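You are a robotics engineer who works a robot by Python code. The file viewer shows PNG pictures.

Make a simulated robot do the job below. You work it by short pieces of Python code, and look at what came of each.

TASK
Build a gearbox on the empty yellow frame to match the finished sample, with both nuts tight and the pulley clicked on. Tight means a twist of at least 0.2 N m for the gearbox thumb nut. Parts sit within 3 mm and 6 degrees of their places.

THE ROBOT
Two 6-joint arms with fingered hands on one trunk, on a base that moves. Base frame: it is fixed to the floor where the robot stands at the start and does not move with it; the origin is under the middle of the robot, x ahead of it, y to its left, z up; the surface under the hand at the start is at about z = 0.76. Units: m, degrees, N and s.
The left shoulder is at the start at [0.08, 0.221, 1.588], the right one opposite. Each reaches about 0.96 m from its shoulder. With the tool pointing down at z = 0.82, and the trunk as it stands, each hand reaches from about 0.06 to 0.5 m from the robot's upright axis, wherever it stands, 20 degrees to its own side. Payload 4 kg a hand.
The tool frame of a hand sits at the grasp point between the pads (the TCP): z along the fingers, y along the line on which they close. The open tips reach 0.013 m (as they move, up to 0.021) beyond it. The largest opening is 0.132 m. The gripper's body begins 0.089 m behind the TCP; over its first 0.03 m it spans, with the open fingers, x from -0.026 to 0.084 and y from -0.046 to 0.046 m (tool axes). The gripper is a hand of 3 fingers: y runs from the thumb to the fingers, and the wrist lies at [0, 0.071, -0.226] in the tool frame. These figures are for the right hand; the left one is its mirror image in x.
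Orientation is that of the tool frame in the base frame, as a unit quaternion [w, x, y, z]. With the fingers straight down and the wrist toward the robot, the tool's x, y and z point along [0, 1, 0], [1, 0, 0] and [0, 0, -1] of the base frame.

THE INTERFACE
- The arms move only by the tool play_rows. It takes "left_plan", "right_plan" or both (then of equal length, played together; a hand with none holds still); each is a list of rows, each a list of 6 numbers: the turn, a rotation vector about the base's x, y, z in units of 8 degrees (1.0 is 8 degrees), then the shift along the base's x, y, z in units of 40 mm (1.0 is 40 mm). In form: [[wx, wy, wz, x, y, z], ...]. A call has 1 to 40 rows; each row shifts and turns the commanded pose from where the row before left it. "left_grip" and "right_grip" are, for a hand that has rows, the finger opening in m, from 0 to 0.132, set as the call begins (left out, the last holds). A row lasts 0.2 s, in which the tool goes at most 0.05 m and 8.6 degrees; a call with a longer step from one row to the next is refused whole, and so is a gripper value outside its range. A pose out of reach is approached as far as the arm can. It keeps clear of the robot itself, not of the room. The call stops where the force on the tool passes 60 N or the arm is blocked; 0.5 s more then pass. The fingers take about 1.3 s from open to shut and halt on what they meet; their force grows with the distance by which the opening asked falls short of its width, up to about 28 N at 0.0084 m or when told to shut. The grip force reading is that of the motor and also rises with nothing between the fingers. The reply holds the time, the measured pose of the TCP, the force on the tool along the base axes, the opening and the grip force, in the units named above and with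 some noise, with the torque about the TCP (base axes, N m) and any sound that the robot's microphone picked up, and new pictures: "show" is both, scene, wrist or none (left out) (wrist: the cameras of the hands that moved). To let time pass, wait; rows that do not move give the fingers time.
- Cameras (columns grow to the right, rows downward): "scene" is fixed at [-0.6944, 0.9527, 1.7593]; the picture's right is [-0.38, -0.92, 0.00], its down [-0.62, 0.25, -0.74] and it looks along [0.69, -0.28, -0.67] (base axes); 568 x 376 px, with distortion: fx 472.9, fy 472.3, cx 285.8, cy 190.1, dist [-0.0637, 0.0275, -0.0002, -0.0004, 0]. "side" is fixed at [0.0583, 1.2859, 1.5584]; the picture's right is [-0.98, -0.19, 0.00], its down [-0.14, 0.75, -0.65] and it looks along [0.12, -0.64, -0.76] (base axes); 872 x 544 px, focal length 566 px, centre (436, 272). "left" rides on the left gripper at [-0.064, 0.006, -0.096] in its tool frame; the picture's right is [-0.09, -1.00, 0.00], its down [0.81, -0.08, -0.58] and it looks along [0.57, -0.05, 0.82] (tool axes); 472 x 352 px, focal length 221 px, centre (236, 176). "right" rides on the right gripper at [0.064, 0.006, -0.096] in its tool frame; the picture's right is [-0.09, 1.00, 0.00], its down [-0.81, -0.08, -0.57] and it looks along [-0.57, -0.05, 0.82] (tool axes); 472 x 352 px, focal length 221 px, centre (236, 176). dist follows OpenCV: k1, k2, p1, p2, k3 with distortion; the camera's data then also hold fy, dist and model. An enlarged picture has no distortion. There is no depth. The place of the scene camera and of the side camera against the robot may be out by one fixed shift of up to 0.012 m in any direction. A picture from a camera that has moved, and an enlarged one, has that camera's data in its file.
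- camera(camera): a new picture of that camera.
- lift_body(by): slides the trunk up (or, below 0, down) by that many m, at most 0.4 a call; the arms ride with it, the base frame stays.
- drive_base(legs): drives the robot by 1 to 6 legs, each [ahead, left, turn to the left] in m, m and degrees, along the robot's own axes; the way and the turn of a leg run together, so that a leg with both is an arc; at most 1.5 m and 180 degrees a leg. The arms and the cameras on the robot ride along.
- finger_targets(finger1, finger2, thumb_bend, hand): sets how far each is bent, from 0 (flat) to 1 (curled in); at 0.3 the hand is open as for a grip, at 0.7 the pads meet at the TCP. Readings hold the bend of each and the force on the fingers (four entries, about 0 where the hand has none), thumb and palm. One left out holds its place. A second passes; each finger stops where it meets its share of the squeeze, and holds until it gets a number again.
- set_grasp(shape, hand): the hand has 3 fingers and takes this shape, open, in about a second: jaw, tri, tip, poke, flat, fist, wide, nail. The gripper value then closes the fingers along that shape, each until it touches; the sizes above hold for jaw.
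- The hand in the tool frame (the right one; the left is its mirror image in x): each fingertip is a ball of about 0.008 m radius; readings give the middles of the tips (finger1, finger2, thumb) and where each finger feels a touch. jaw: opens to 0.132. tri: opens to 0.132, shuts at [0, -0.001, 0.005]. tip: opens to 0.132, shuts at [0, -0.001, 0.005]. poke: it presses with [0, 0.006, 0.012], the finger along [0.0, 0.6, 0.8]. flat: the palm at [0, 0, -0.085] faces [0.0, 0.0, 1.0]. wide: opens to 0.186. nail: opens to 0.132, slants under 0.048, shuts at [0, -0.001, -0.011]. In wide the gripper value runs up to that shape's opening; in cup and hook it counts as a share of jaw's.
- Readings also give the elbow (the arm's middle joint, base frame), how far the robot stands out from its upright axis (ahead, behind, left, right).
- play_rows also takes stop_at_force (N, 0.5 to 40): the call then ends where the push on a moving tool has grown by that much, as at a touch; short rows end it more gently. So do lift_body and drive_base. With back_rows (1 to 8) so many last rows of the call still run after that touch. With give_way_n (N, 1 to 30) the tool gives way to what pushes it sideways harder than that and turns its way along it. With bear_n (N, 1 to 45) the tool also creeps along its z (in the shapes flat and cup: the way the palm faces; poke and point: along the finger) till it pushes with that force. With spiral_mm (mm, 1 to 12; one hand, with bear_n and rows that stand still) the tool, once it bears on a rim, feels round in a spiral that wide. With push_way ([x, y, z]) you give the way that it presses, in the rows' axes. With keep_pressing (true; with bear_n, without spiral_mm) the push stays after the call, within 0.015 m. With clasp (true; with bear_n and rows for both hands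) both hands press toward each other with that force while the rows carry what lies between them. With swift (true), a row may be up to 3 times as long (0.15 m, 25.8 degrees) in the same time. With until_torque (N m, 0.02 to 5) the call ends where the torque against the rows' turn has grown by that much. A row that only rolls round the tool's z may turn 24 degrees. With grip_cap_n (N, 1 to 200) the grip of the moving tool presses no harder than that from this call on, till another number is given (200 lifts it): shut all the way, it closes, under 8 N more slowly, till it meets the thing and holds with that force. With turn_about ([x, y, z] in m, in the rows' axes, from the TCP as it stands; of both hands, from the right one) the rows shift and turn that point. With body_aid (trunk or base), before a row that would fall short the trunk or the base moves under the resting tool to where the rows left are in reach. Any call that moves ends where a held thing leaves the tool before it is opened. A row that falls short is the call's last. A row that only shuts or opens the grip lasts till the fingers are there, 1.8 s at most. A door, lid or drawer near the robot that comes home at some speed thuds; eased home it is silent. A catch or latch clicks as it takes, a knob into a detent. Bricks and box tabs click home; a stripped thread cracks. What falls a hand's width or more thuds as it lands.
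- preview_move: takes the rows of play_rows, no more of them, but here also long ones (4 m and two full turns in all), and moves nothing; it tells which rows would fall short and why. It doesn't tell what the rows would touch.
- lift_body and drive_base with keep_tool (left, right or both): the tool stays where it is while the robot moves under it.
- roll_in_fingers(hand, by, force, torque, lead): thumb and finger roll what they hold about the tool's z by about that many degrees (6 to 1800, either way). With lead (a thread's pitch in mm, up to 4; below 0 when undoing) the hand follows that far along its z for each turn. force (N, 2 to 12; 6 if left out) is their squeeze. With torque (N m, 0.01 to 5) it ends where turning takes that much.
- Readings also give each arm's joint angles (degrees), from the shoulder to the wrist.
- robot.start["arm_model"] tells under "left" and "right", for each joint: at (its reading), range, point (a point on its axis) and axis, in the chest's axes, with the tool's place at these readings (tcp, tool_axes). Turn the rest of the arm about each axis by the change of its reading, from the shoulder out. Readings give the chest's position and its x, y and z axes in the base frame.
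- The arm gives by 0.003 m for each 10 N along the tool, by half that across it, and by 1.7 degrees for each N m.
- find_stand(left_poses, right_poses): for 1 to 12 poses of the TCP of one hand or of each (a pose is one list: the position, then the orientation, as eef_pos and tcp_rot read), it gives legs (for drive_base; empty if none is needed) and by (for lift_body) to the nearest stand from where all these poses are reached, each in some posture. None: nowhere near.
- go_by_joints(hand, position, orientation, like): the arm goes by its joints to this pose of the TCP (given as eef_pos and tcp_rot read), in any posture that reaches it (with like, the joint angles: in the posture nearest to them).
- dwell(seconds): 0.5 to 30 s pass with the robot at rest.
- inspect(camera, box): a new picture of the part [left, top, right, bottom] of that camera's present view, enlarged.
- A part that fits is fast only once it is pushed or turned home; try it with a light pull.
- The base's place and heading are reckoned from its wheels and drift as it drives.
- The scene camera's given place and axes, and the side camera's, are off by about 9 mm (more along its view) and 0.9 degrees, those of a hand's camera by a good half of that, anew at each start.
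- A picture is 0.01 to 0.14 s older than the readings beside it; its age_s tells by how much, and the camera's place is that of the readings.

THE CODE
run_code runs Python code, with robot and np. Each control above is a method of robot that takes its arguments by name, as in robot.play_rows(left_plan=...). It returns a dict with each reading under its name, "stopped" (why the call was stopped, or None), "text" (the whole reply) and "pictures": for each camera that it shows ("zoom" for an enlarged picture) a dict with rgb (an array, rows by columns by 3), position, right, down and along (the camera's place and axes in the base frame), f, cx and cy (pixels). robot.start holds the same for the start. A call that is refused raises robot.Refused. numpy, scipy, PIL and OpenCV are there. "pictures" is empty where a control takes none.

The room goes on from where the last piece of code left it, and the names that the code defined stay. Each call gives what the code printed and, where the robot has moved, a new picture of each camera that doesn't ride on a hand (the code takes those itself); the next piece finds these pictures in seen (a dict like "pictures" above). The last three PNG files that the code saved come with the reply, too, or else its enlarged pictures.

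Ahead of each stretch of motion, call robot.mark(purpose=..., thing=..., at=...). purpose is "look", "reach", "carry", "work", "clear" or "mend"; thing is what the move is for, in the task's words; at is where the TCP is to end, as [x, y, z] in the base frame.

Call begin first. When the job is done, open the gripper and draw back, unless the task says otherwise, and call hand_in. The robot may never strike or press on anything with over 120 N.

Request:
begin()

```text
The code runs in /workdir/runs/start0.
clock: 0.0
left_eef_pos: [0.4428, 0.5948, 0.9988]
left_tcp_rot: [0.0, 0.707, 0.707, 0.0]
left_force: [-0.1, 0.1, 0.4]
left_ft_torque: [-0.03, 0.02, 0.0]
left_opening: 0.1321
left_grip_force: 0.1
left_shape: jaw
left_bend: [0.3, 0.3, 0.3]
left_finger forces: [0.1, 0.0, 0.0, 0.0, 0.0, 0.0]
left_fingertips: [[-0.0115, 0.0746, 0.0051], [0.0122, 0.0741, 0.0043], [0.0002, -0.0753, 0.0032]]
left_joint angles: [40.8, 31.8, 0.0, 54.3, -27.7, -115.5, -46.3]
left_elbow: [0.2536, 0.3724, 1.2884]
right_eef_pos: [0.553, 0.0428, 1.0014]
right_tcp_rot: [0.0, 0.707, 0.707, -0.001]
right_force: [0.7, -0.5, 0.1]
right_ft_torque: [-0.02, 0.02, -0.05]
right_opening: 0.1319
right_grip_force: 0.1
right_shape: jaw
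right_bend: [0.3, 0.3, 0.3]
right_finger forces: [0.0, 0.1, 0.1, 0.0, 0.0, 0.1]
right_fingertips: [[0.0118, 0.0732, 0.004], [-0.0118, 0.0739, 0.005], [0.0004, -0.0753, 0.0043]]
right_joint angles: [-25.9, 40.2, 0.0, 39.7, 18.1, -115.7, 28.5]
right_elbow: [0.324, -0.1027, 1.3258]
trunk travel left (down, up): [-0.84, 0.0]
robot x, y, heading: [-0.0006, 0.0013, -0.2]
stands out: [0.69, 0.29, 0.651, 0.314]
chest position: [0.0055, 0.0029, 1.5887]
chest axes: [[1.0, 0.0, -0.003], [0.0, 1.0, -0.0018], [0.003, 0.0018, 1.0]]
at 0 s; pictures: scene, side
```

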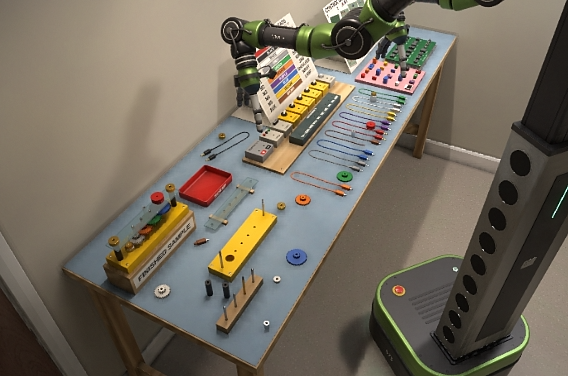

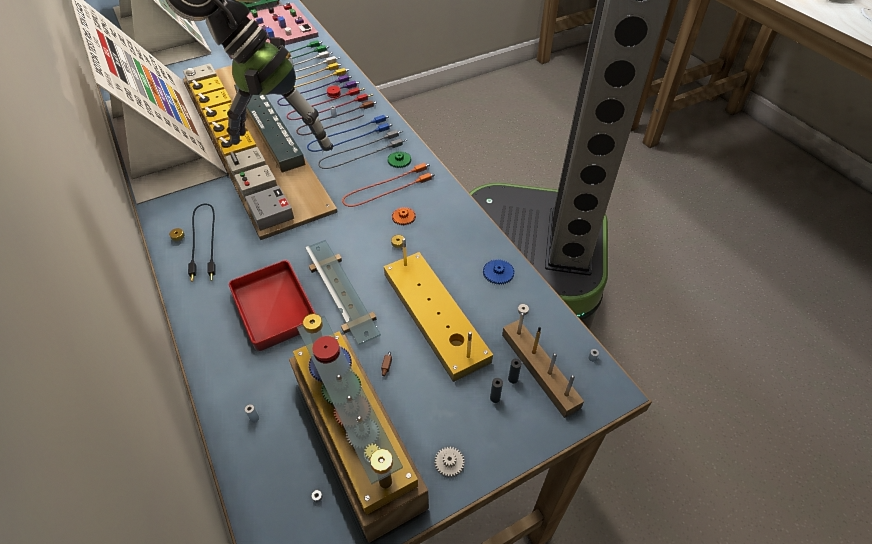

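```python
import json
print(robot.start.keys())
print(robot.start['text'])
print(robot.start['arm_model'])
for k,v in robot.start['pictures'].items():
    print(k, {a:(b if a!='rgb' else b.shape) for a,b in v.items()})
r=robot.inspect(camera='side', box=[270,300,450,544])
r=robot.inspect(camera='scene', box=[90,170,220,305])
r=robot.inspect(camera='side', box=[370,190,620,440])
print(r['text'])
```

```text
dict_keys(['stopped', 'text', 'clock', 'left_eef_pos', 'left_tcp_rot', 'left_force', 'left_ft_torque', 'left_opening', 'left_grip_force', 'left_shape', 'left_bend', 'left_finger forces', 'left_fingertips', 'left_joint angles', 'left_elbow', 'right_eef_pos', 'right_tcp_rot', 'right_force', 'right_ft_torque', 'right_opening', 'right_grip_force', 'right_shape', 'right_bend', 'right_finger forces', 'right_fingertips', 'right_joint angles', 'right_elbow', 'trunk travel left (down, up)', 'robot x, y, heading', 'stands out', 'chest position', 'chest axes', 'pictures', 'arm_model'])
clock: 0.0
left_eef_pos: [0.4428, 0.5948, 0.9988]
left_tcp_rot: [0.0, 0.707, 0.707, 0.0]
left_force: [-0.1, 0.1, 0.4]
left_ft_torque: [-0.03, 0.02, 0.0]
left_opening: 0.1321
left_grip_force: 0.1
left_shape: jaw
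left_bend: [0.3, 0.3, 0.3]
left_finger forces: [0.1, 0.0, 0.0, 0.0, 0.0, 0.0]
left_fingertips: [[-0.0115, 0.0746, 0.0051], [0.0122, 0.0741, 0.0043], [0.0002, -0.0753, 0.0032]]
left_joint angles: [40.8, 31.8, 0.0, 54.3, -27.7, -115.5, -46.3]
left_elbow: [0.2536, 0.3724, 1.2884]
right_eef_pos: [0.553, 0.0428, 1.0014]
right_tcp_rot: [0.0, 0.707, 0.707, -0.001]
right_force: [0.7, -0.5, 0.1]
right_ft_torque: [-0.02, 0.02, -0.05]
right_opening: 0.1319
right_grip_force: 0.1
right_shape: jaw
right_bend: [0.3, 0.3, 0.3]
right_finger forces: [0.0, 0.1, 0.1, 0.0, 0.0, 0.1]
right_fingertips: [[0.0118, 0.0732, 0.004], [-0.0118, 0.0739, 0.005], [0.0004, -0.0753, 0.0043]]
right_joint angles: [-25.9, 40.2, 0.0, 39.7, 18.1, -115.7, 28.5]
right_elbow: [0.324, -0.1027, 1.3258]
trunk travel left (down, up): [-0.84, 0.0]
robot x, y, heading: [-0.0006, 0.0013, -0.2]
stands out: [0.69, 0.29, 0.651, 0.314]
chest position: [0.0055, 0.0029, 1.5887]
chest axes: [[1.0, 0.0, -0.003], [0.0, 1.0, -0.0018], [0.003, 0.0018, 1.0]]
{'left': {'at': [40.83, 31.77, 0.0, 54.32, -27.72, -115.54, -46.31], 'range': [[-107.0, 107.0], [-66.0, 124.0], [0.0, 0.0], [2.0, 147.0], [-164.0, 164.0], [-115.0, 115.0], [-172.0, 172.0]], 'point': [[0.075, 0.2179, 0.1044], [0.0753, 0.218, 0.0007], [0.1204, 0.2569, -0.0947], [0.25, 0.3687, -0.2973], [0.3308, 0.4385, -0.3423], [0.5064, 0.5902, -0.3573], [0.4617, 0.5904, -0.4112]], 'axis': [[-0.003, -0.0018, 1.0], [0.6538, -0.7567, 0.0006], [0.0, 0.0, 0.0], [0.6538, -0.7567, 0.0006], [-0.7551, -0.6524, 0.0648], [0.5561, -0.6897, -0.4637], [0.6388, -0.0022, 0.7694]], 'slides': [False, False, False, False, False, False, False], 'tcp': [0.4369, 0.5908, -0.5833], 'tool_axes': [[0.0004, 1.0, 0.0025], [1.0, -0.0004, 0.0052], [0.0052, 0.0025, -1.0]]}, 'right': {'at': [-25.86, 40.18, 0.0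, 39.74, 18.12, -115.73, 28.48], 'range': [[-107.0, 107.0], [-66.0, 124.0], [0.0, 0.0], [2.0, 147.0], [-164.0, 164.0], [-115.0, 115.0], [-172.0, 172.0]], 'point': [[0.075, -0.2238, 0.1036], [0.0753, -0.2236, 0.0], [0.1409, -0.1918, -0.0857], [0.3199, -0.105, -0.2611], [0.411, -0.0608, -0.3173], [0.6172, 0.0392, -0.3572], [0.5724, 0.0393, -0.411]], 'axis': [[0.003, 0.0018, -1.0], [0.4362, -0.8999, -0.0003], [0.0, 0.0, 0.0], [0.4362, -0.8999, -0.0003], [0.8865, 0.4297, -0.1717], [0.3664, -0.8784, -0.3067], [-0.6395, 0.0017, -0.7688]], 'slides': [False, False, False, False, False, False, False], 'tcp': [0.5475, 0.0396, -0.5831], 'tool_axes': [[0.0002, 1.0, 0.0021], [1.0, -0.0002, 0.0043], [0.0043, 0.0021, -1.0]]}}
scene {'position': array([-0.6944,  0.9527,  1.7593]), 'right': array([-0.3811, -0.9245,  0.    ]), 'down': array([-0.6173,  0.2544, -0.7445]), 'along': array([ 0.6883, -0.2837, -0.6676]), 'f': 472.9, 'cx': 285.8, 'cy': 190.1, 'fy': 472.3, 'dist': array([-0.0637,  0.0275, -0.0002, -0.0004,  0.    ]), 'model': 'radial', 'age_s': 0.085, 'rgb': (376, 568, 3)}
right {'position': array([0.5611, 0.1069, 1.0963]), 'right': array([ 0.9957, -0.0926, -0.0011]), 'down': array([-0.075 , -0.8138,  0.5763]), 'along': array([-0.0543, -0.5738, -0.8172]), 'f': 220.7, 'cx': 236.0, 'cy': 176.0, 'age_s': 0.035, 'rgb': (352, 472, 3)}
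left {'position': array([0.4487, 0.5295, 1.0946]), 'right': array([-9.957e-01, -9.220e-02,  4.000e-04]), 'down': array([-0.0752,  0.8152,  0.5743]), 'along': array([-0.0533,  0.5718, -0.8187]), 'f': 220.7, 'cx': 236.0, 'cy': 176.0, 'age_s': 0.045, 'rgb': (352, 472, 3)}
side {'position': array([0.0583, 1.2859, 1.5584]), 'right': array([-0.9826, -0.1857,  0.    ]), 'down': array([-0.1416,  0.7493, -0.647 ]), 'along': array([ 0.1201, -0.6357, -0.7625]), 'f': 565.8, 'cx': 436.0, 'cy': 272.0, 'age_s': 0.048, 'rgb': (544, 872, 3)}
2.18 times; it has an f, cx and cy of its own
at 0 s; pictures: 002_zoom.png, 003_zoom.png, 004_zoom.png
```

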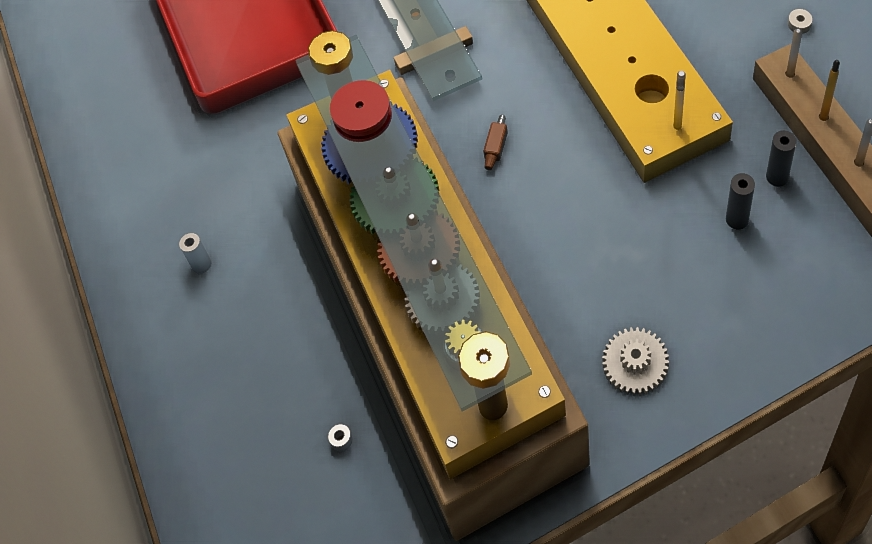

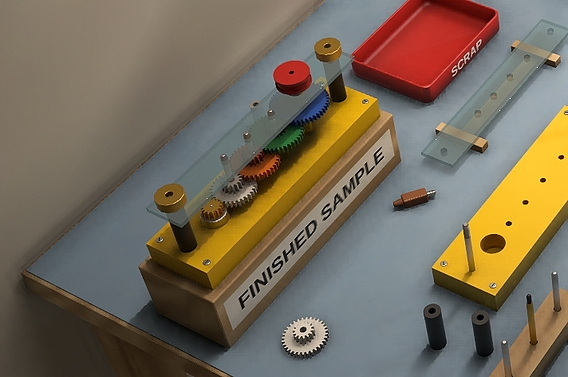

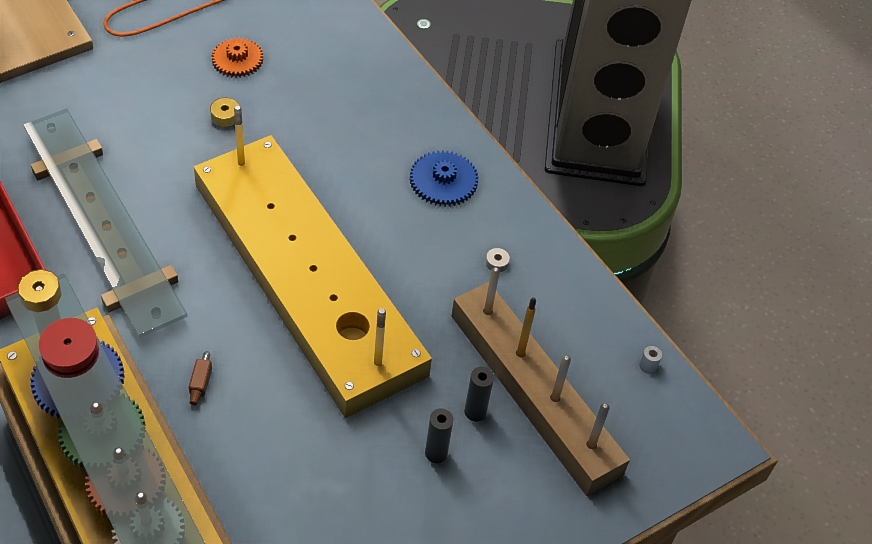

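```python
from PIL import Image
import cv2, os
def sv(p,name,scale=1.0):
    im=p['rgb'] if isinstance(p,dict) else p
    if scale!=1.0: im=cv2.resize(im,None,fx=scale,fy=scale,interpolation=cv2.INTER_CUBIC)
    Image.fromarray(im).save(name)
def zoom(cam,box,name=None,scale=1.0):
    r=robot.inspect(camera=cam,box=[int(b) for b in box]); p=r['pictures']['zoom']
    if name: sv(p,name,scale)
    return p
p1=zoom('scene',[100,215,165,270],'a.png',2)
p2=zoom('scene',[130,180,195,235],'b.png',2)
p3=zoom('side',[290,300,400,400],'c.png',1.5)
print({a:(b if a!='rgb' else b.shape) for a,b in p1.items()})
```

```text
{'position': array([-0.6944,  0.9527,  1.7593]), 'right': array([-0.3811, -0.9245,  0.    ]), 'down': array([-0.6173,  0.2544, -0.7445]), 'along': array([ 0.6883, -0.2837, -0.6676]), 'f': 3187.0, 'cx': 1325.5, 'cy': -168.7, 'age_s': 0.085, 'rgb': (377, 568, 3)}
at 0 s; pictures: a.png, b.png, c.png
```

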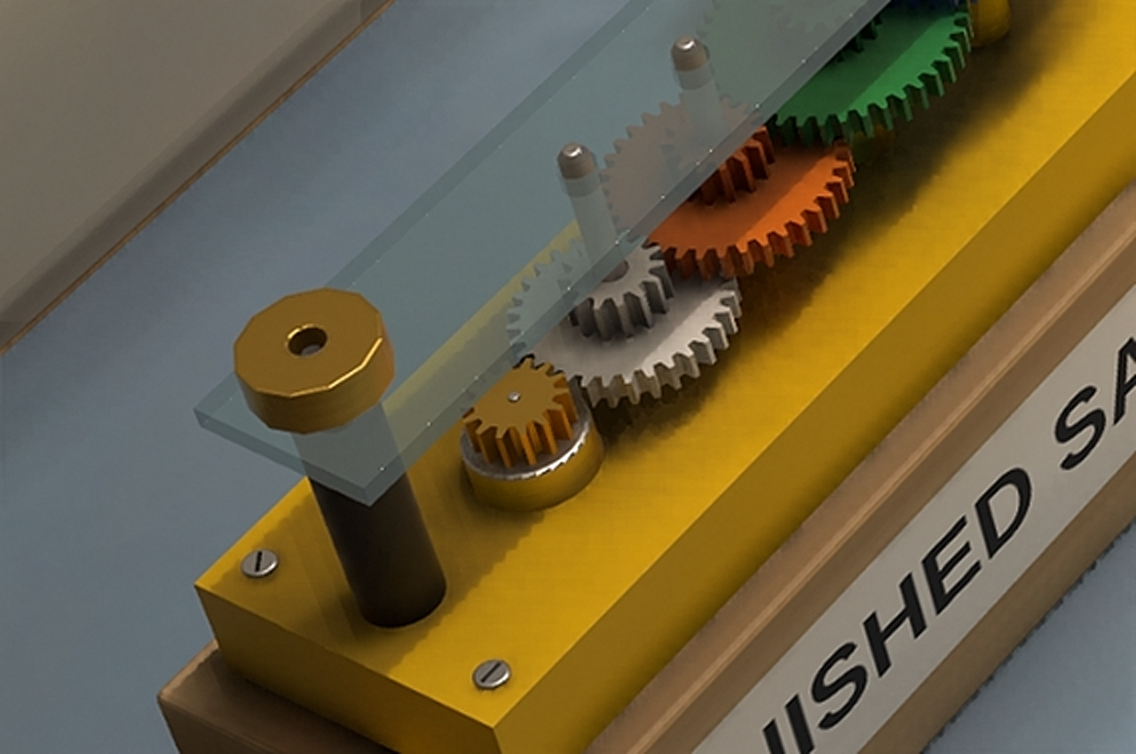

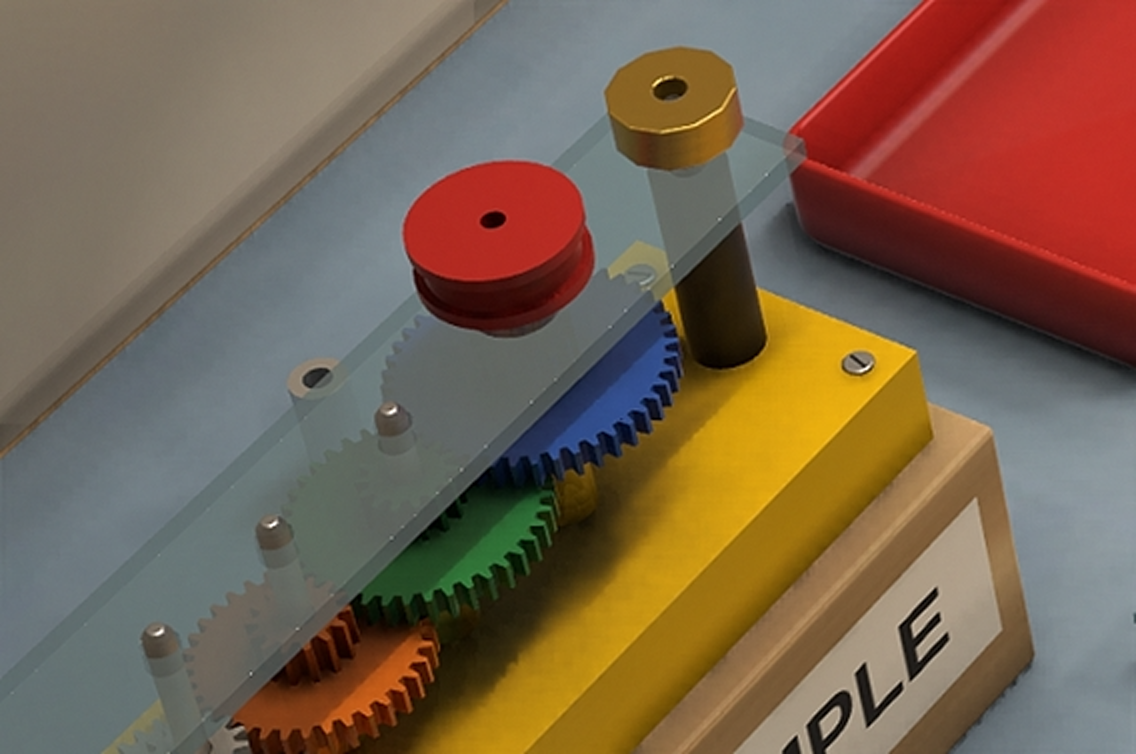

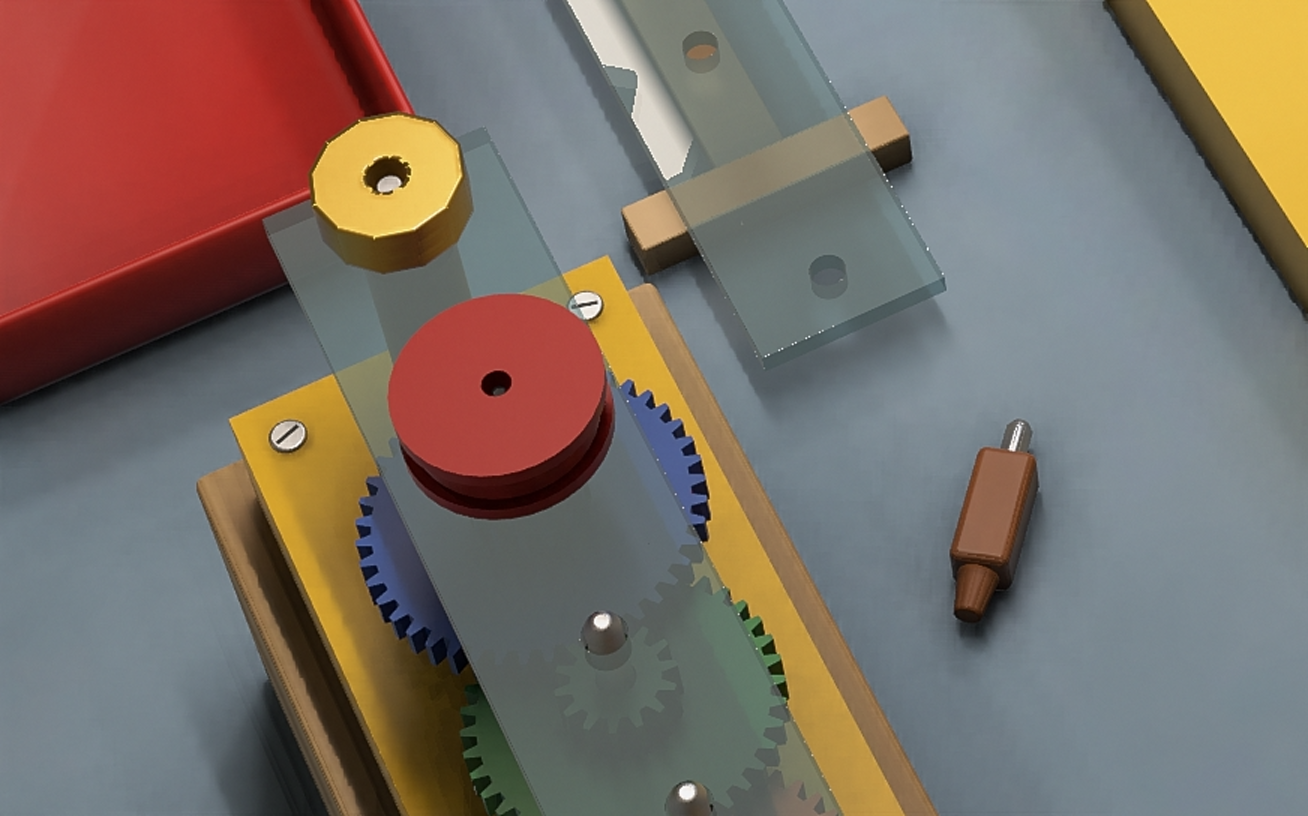

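```python
p1=zoom('side',[280,50,440,190],'a.png',1.5)
p2=zoom('side',[150,180,290,290],'b.png',1.5)
p3=zoom('scene',[310,80,410,190],'c.png',2)
```

```text
at 0 s; pictures: a.png, b.png, c.png
```

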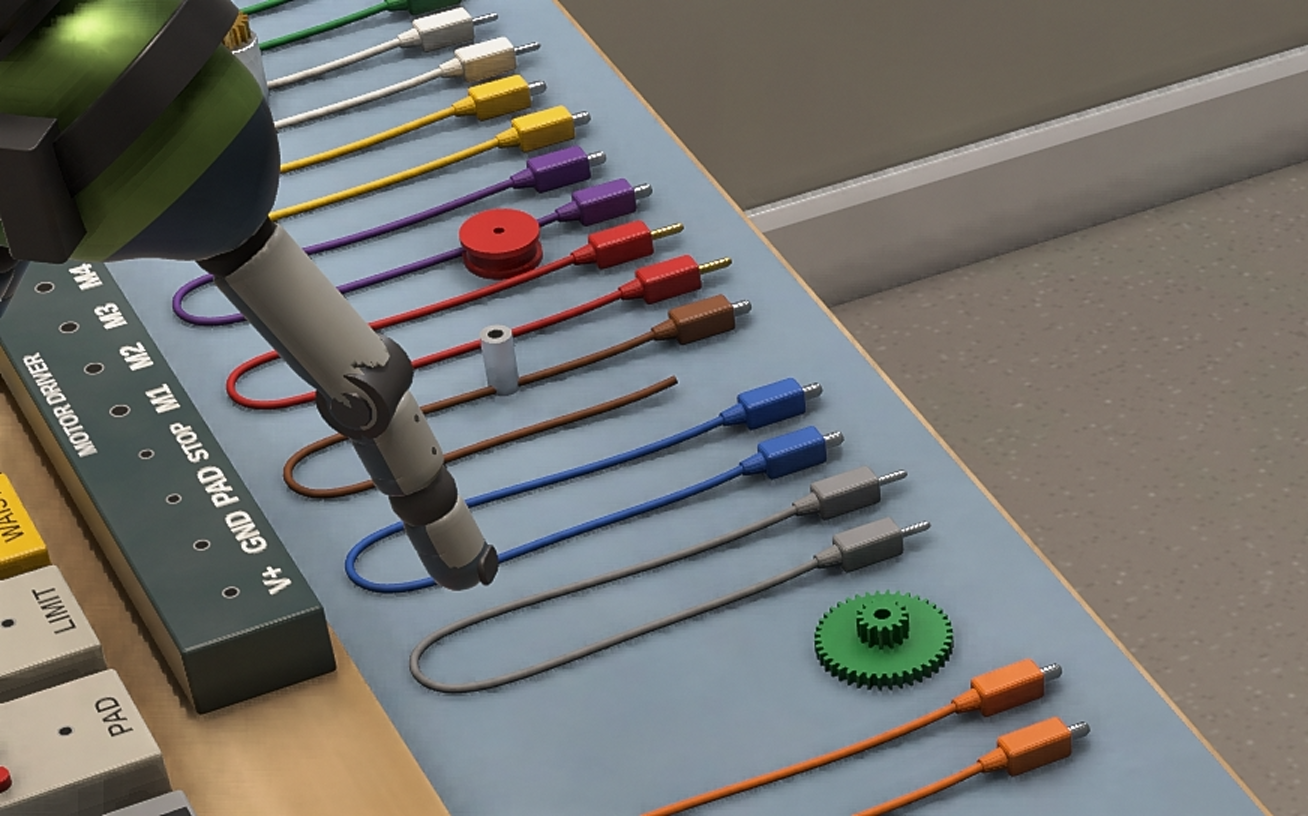

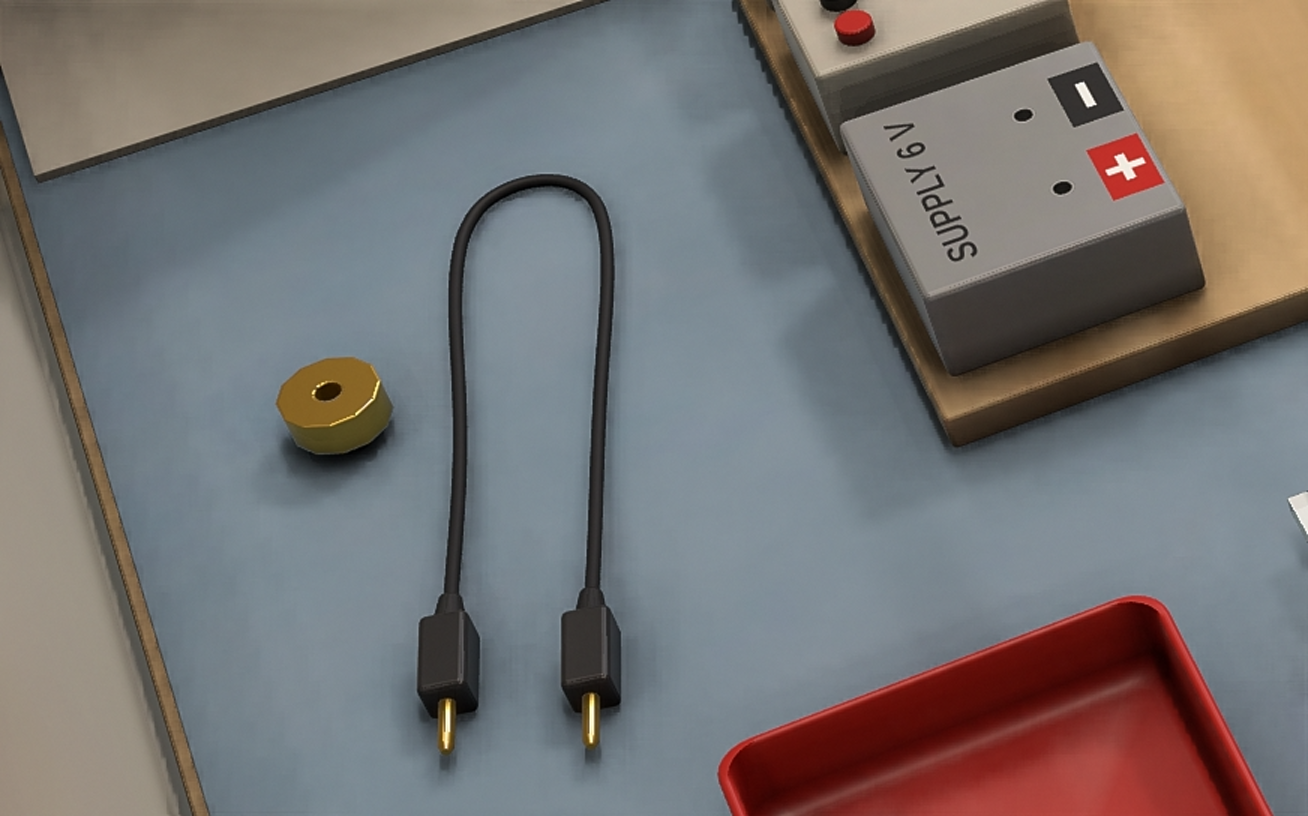

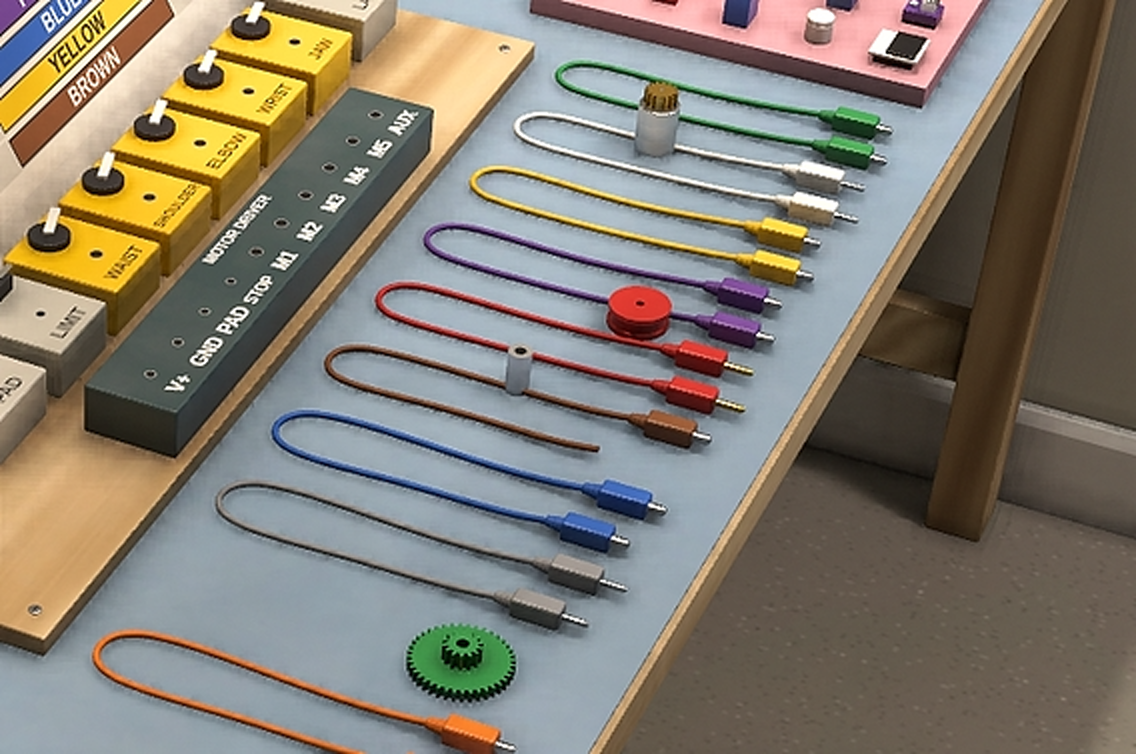

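```python
def ray(p,u,v):
    x=(u-p['cx'])/p['f']; y=(v-p['cy'])/p.get('fy',p['f'])
    if 'dist' in p:
        K=np.array([[p['f'],0,p['cx']],[0,p['fy'],p['cy']],[0,0,1]])
        x,y=cv2.undistortPoints(np.array([[[u,v]]],float),K,np.array(p['dist']))[0,0]
    d=np.array(p['right'])*x+np.array(p['down'])*y+np.array(p['along'])
    return np.array(p['position']),d/np.linalg.norm(d)
def onz(p,u,v,z):
    o,d=ray(p,u,v); return o+d*(z-o[2])/d[2]
def proj(p,X):
    d=np.array(X)-np.array(p['position']); z=d@p['along']; x=d@p['right']/z; y=d@p['down']/z
    if 'dist' in p:
        k1,k2,p1,p2,k3=p['dist']; r2=x*x+y*y; s=1+k1*r2+k2*r2*r2
        x,y=x*s+2*p1*x*y+p2*(r2+2*x*x), y*s+p1*(r2+2*y*y)+2*p2*x*y
    return np.array([p['cx']+p['f']*x,p['cy']+p.get('fy',p['f'])*y])
def tri(*obs):
    A=np.zeros((3,3));b=np.zeros(3);R=[]
    for p,u,v in obs:
        o,d=ray(p,u,v);M=np.eye(3)-np.outer(d,d);A+=M;b+=M@o;R.append((o,M))
    X=np.linalg.solve(A,b); return X,[round(float(np.linalg.norm(M@(X-o))),4) for o,M in R]
np.set_printoptions(precision=4,suppress=True,linewidth=150)
SC=robot.start['pictures']['scene'];SD=robot.start['pictures']['side']
pts={'sp1':((523,309),(276.5,279)),'sp2':((594,353),(266.5,323.5)),'blue':((499,268),(297,254)),'white':((450,459),(163,290)),'orange':((404,213),(303,198)),'green':((399,157),(344.5,175)),'nutA':((398,240),(281.5,204.5)),'nutB':((176.5,232),(222,135)),'pulley':((333,89),(370.5,124)),'sp5':((333,108),(352,131))}
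for k,(a,b) in pts.items(): print(k,tri((SD,*a),(SC,*b)))
for n,uv in dict(c1=(650,403),sp3=(316,497),sp4=(253,417)).items(): print(n,onz(SD,*uv,0.76))
ims=[]
for c in [(523,311),(594,355),(316,496),(252,413),(333,112)]:
    p=zoom('side',[c[0]-20,c[1]-20,c[0]+20,c[1]+20]); print(p['rgb'].shape,p['f'],p['cx'],p['cy']); im=p['rgb']; h,w=im.shape[:2]; ims.append(im[h//2-150:h//2+150,w//2-130:w//2+130])
sv(np.hstack(ims),'a.png',1.3)
```

```text
sp1 (array([0.0179, 0.6842, 0.7682]), [0.0021, 0.0021])
sp2 (array([-0.102 ,  0.7571,  0.7764]), [0.0017, 0.0017])
blue (array([0.0697, 0.6041, 0.7754]), [0.0016, 0.0016])
white (array([0.0978, 0.9667, 0.7629]), [0.0008, 0.0008])
orange (array([0.2711, 0.4964, 0.7742]), [0.0032, 0.0032])
green (array([0.3207, 0.327 , 0.7744]), [0.0036, 0.0036])
nutA (array([0.2666, 0.5699, 0.7754]), [0.0017, 0.0017])
nutB (array([0.6899, 0.6298, 0.7738]), [0.004, 0.004])
pulley (array([0.5401, 0.1038, 0.7797]), [0.0037, 0.0037])
sp5 (array([0.5083, 0.2003, 0.7931]), [0.003, 0.003])
c1 [-0.1905  0.8199  0.76  ]
sp3 [0.2714 1.0523 0.76  ]
sp4 [0.4037 0.956  0.76  ]
(544, 872, 3) 7694.8 -747.2 -258.4
(544, 872, 3) 7694.8 -1712.8 -856.8
(544, 872, 3) 7694.8 2068.0 -2774.4
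(544, 872, 3) 7694.8 2938.4 -1645.6
(544, 872, 3) 7694.8 1836.8 2448.0
at 0 s; pictures: a.png
```

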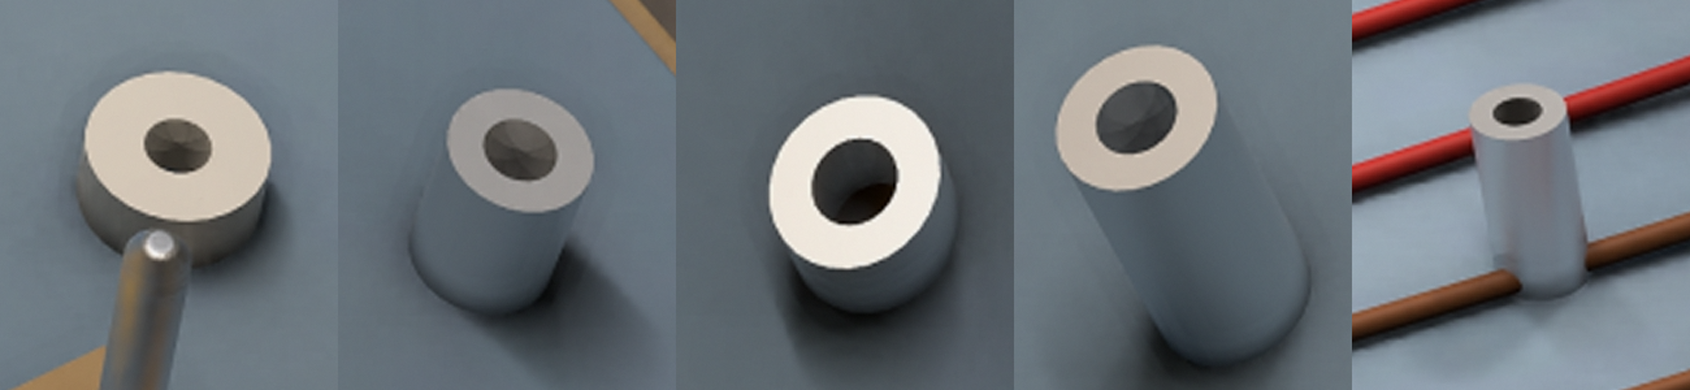

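```python
p1=zoom('scene',[145,188,177,212],'a.png',2)
p2=zoom('scene',[135,210,175,240],'b.png',2)
p3=zoom('side',[325,385,425,500],'c.png',1.6)
```

```text
at 0 s; pictures: a.png, b.png, c.png
```

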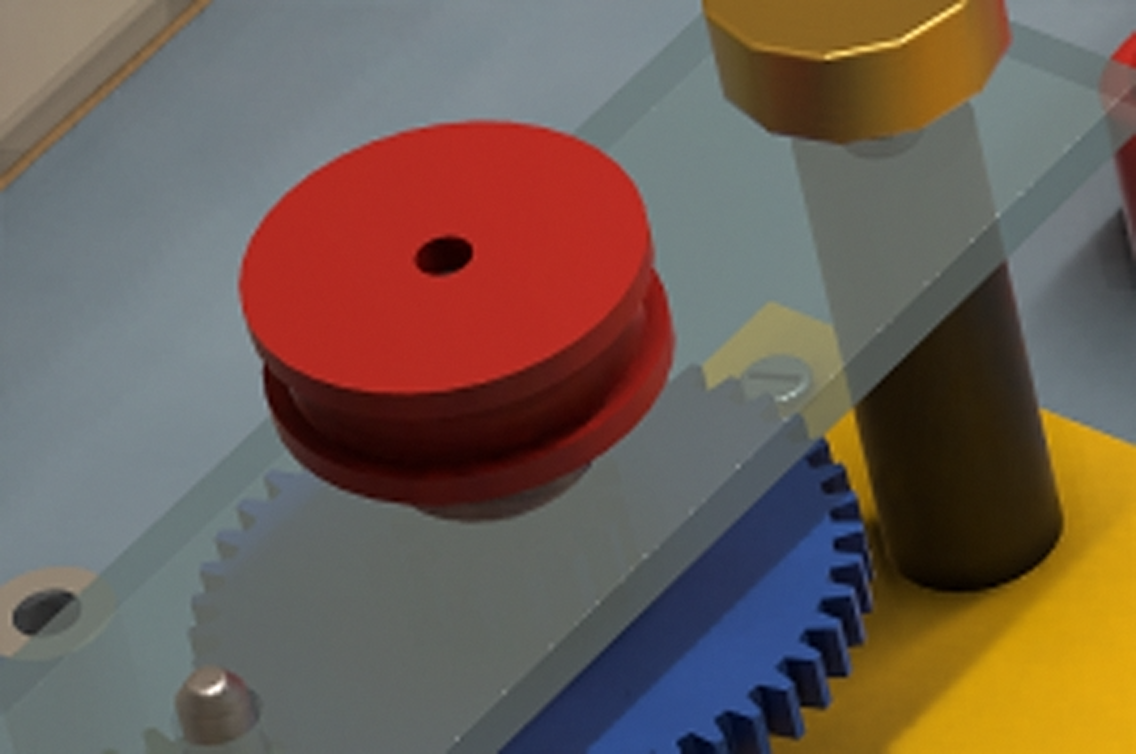

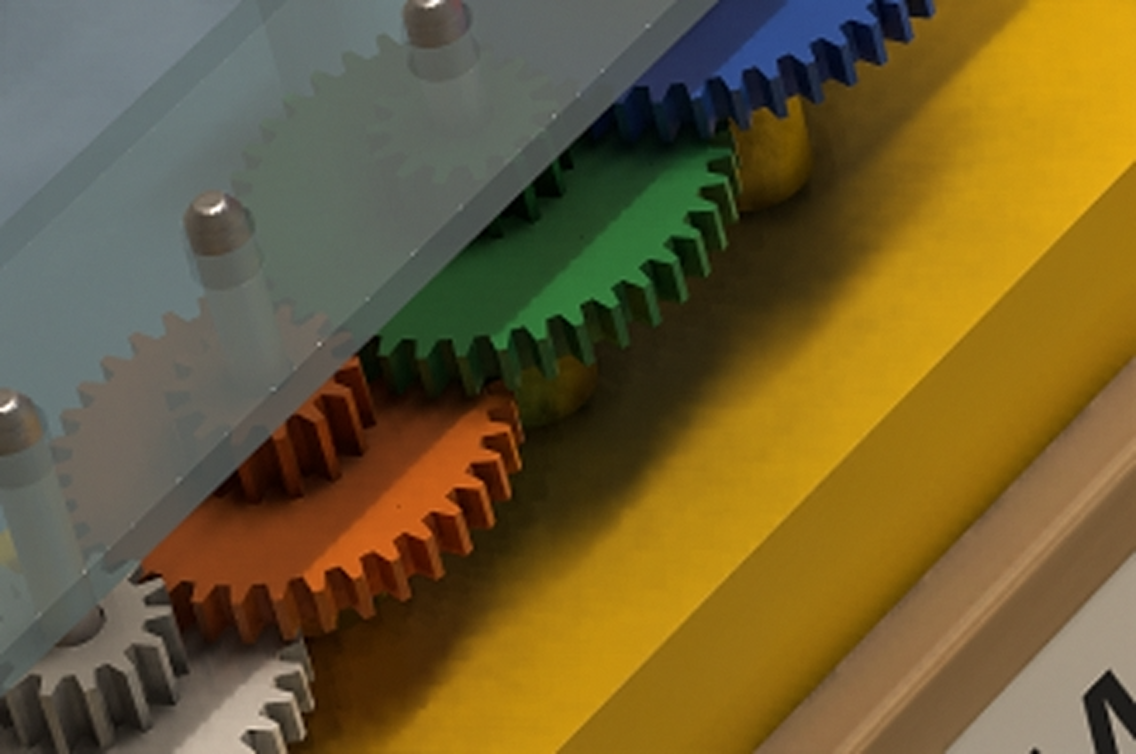

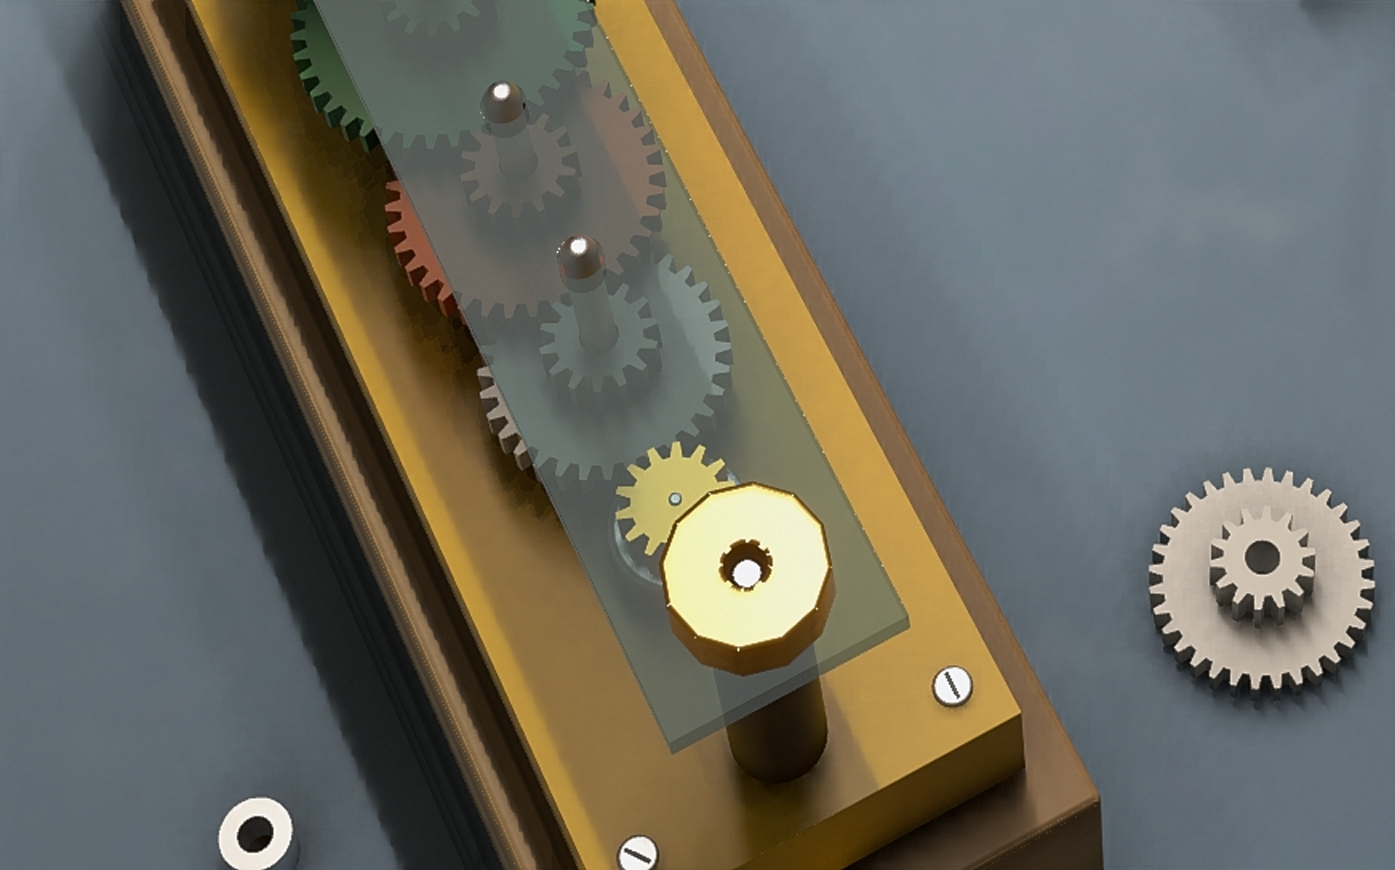

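```python
pA=zoom('side',[375,230,505,390],'a.png',1.6)
pB=zoom('side',[480,295,610,425],'b.png',1.6)
L=robot.camera(camera='left')['pictures']['left'];R=robot.camera(camera='right')['pictures']['right']
sv(np.hstack([L['rgb'],R['rgb']]),'c.png',1.6)
```

```text
at 0 s; pictures: a.png, b.png, c.png
```

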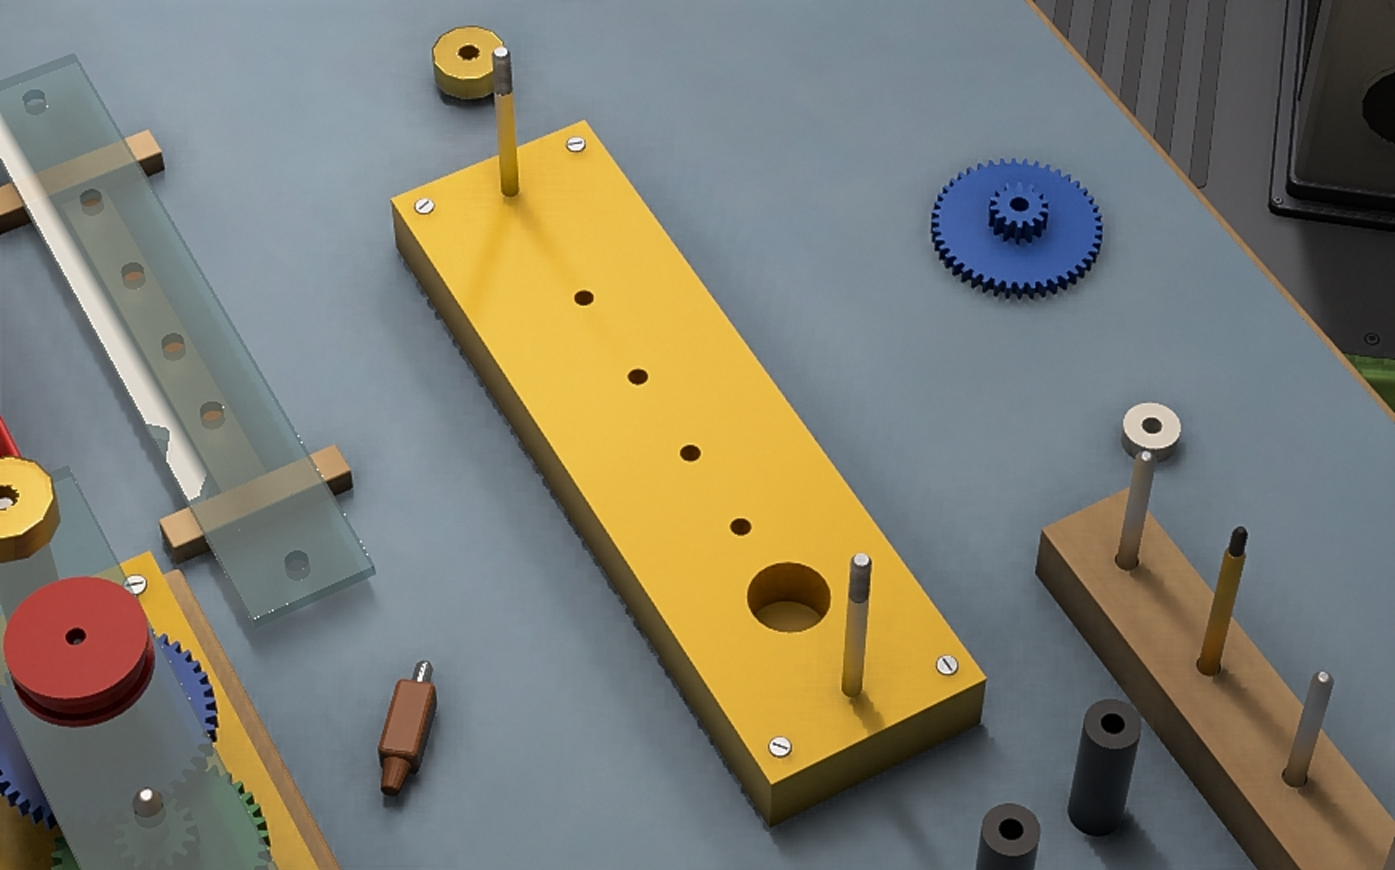

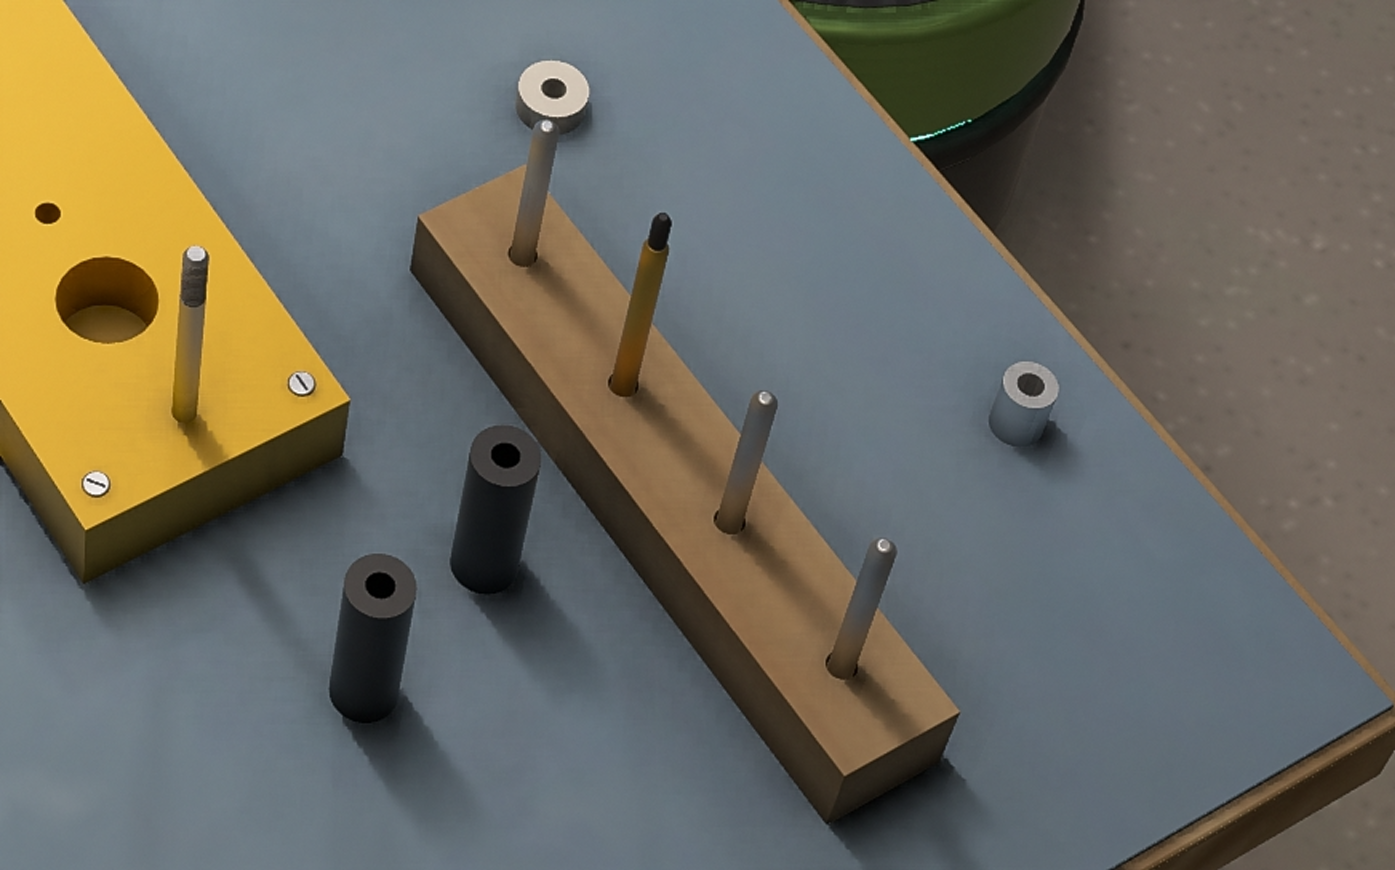

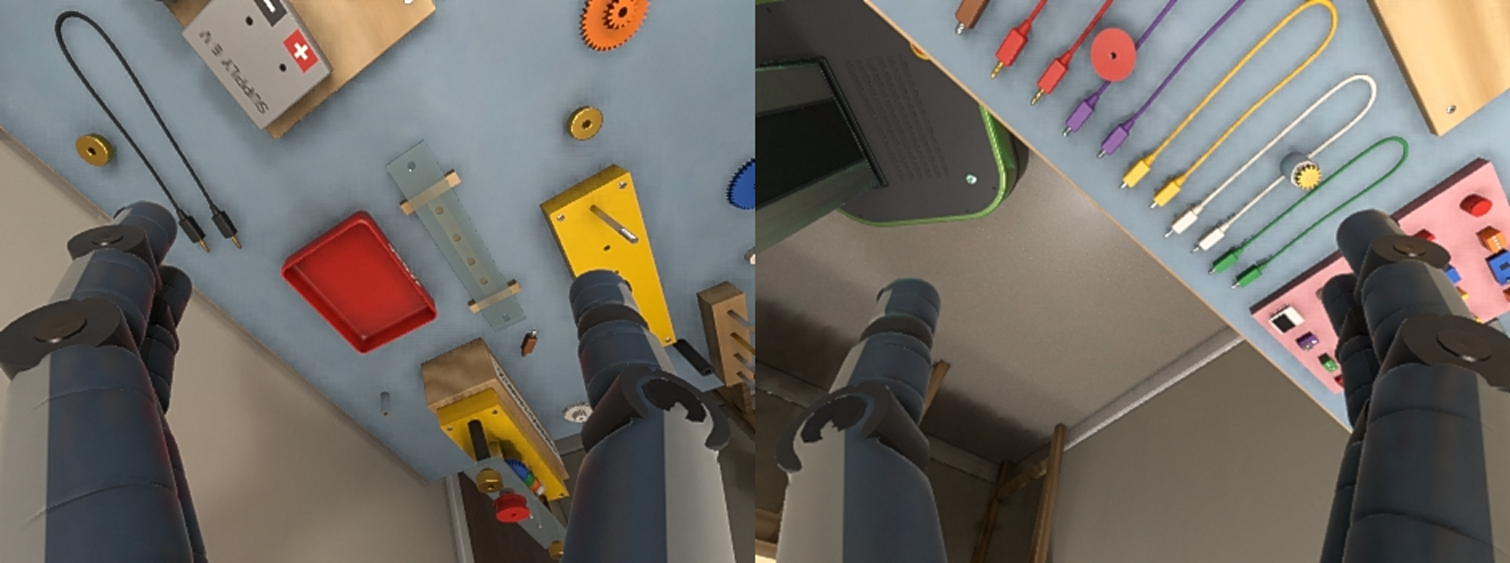

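```python
pC=zoom('scene',[195,190,315,290],'a.png',2.4)
pD=zoom('scene',[195,255,295,340],'b.png',2.4)
pE=zoom('scene',[170,150,290,240],'c.png',2.4)
```

```text
at 0 s; pictures: a.png, b.png, c.png
```

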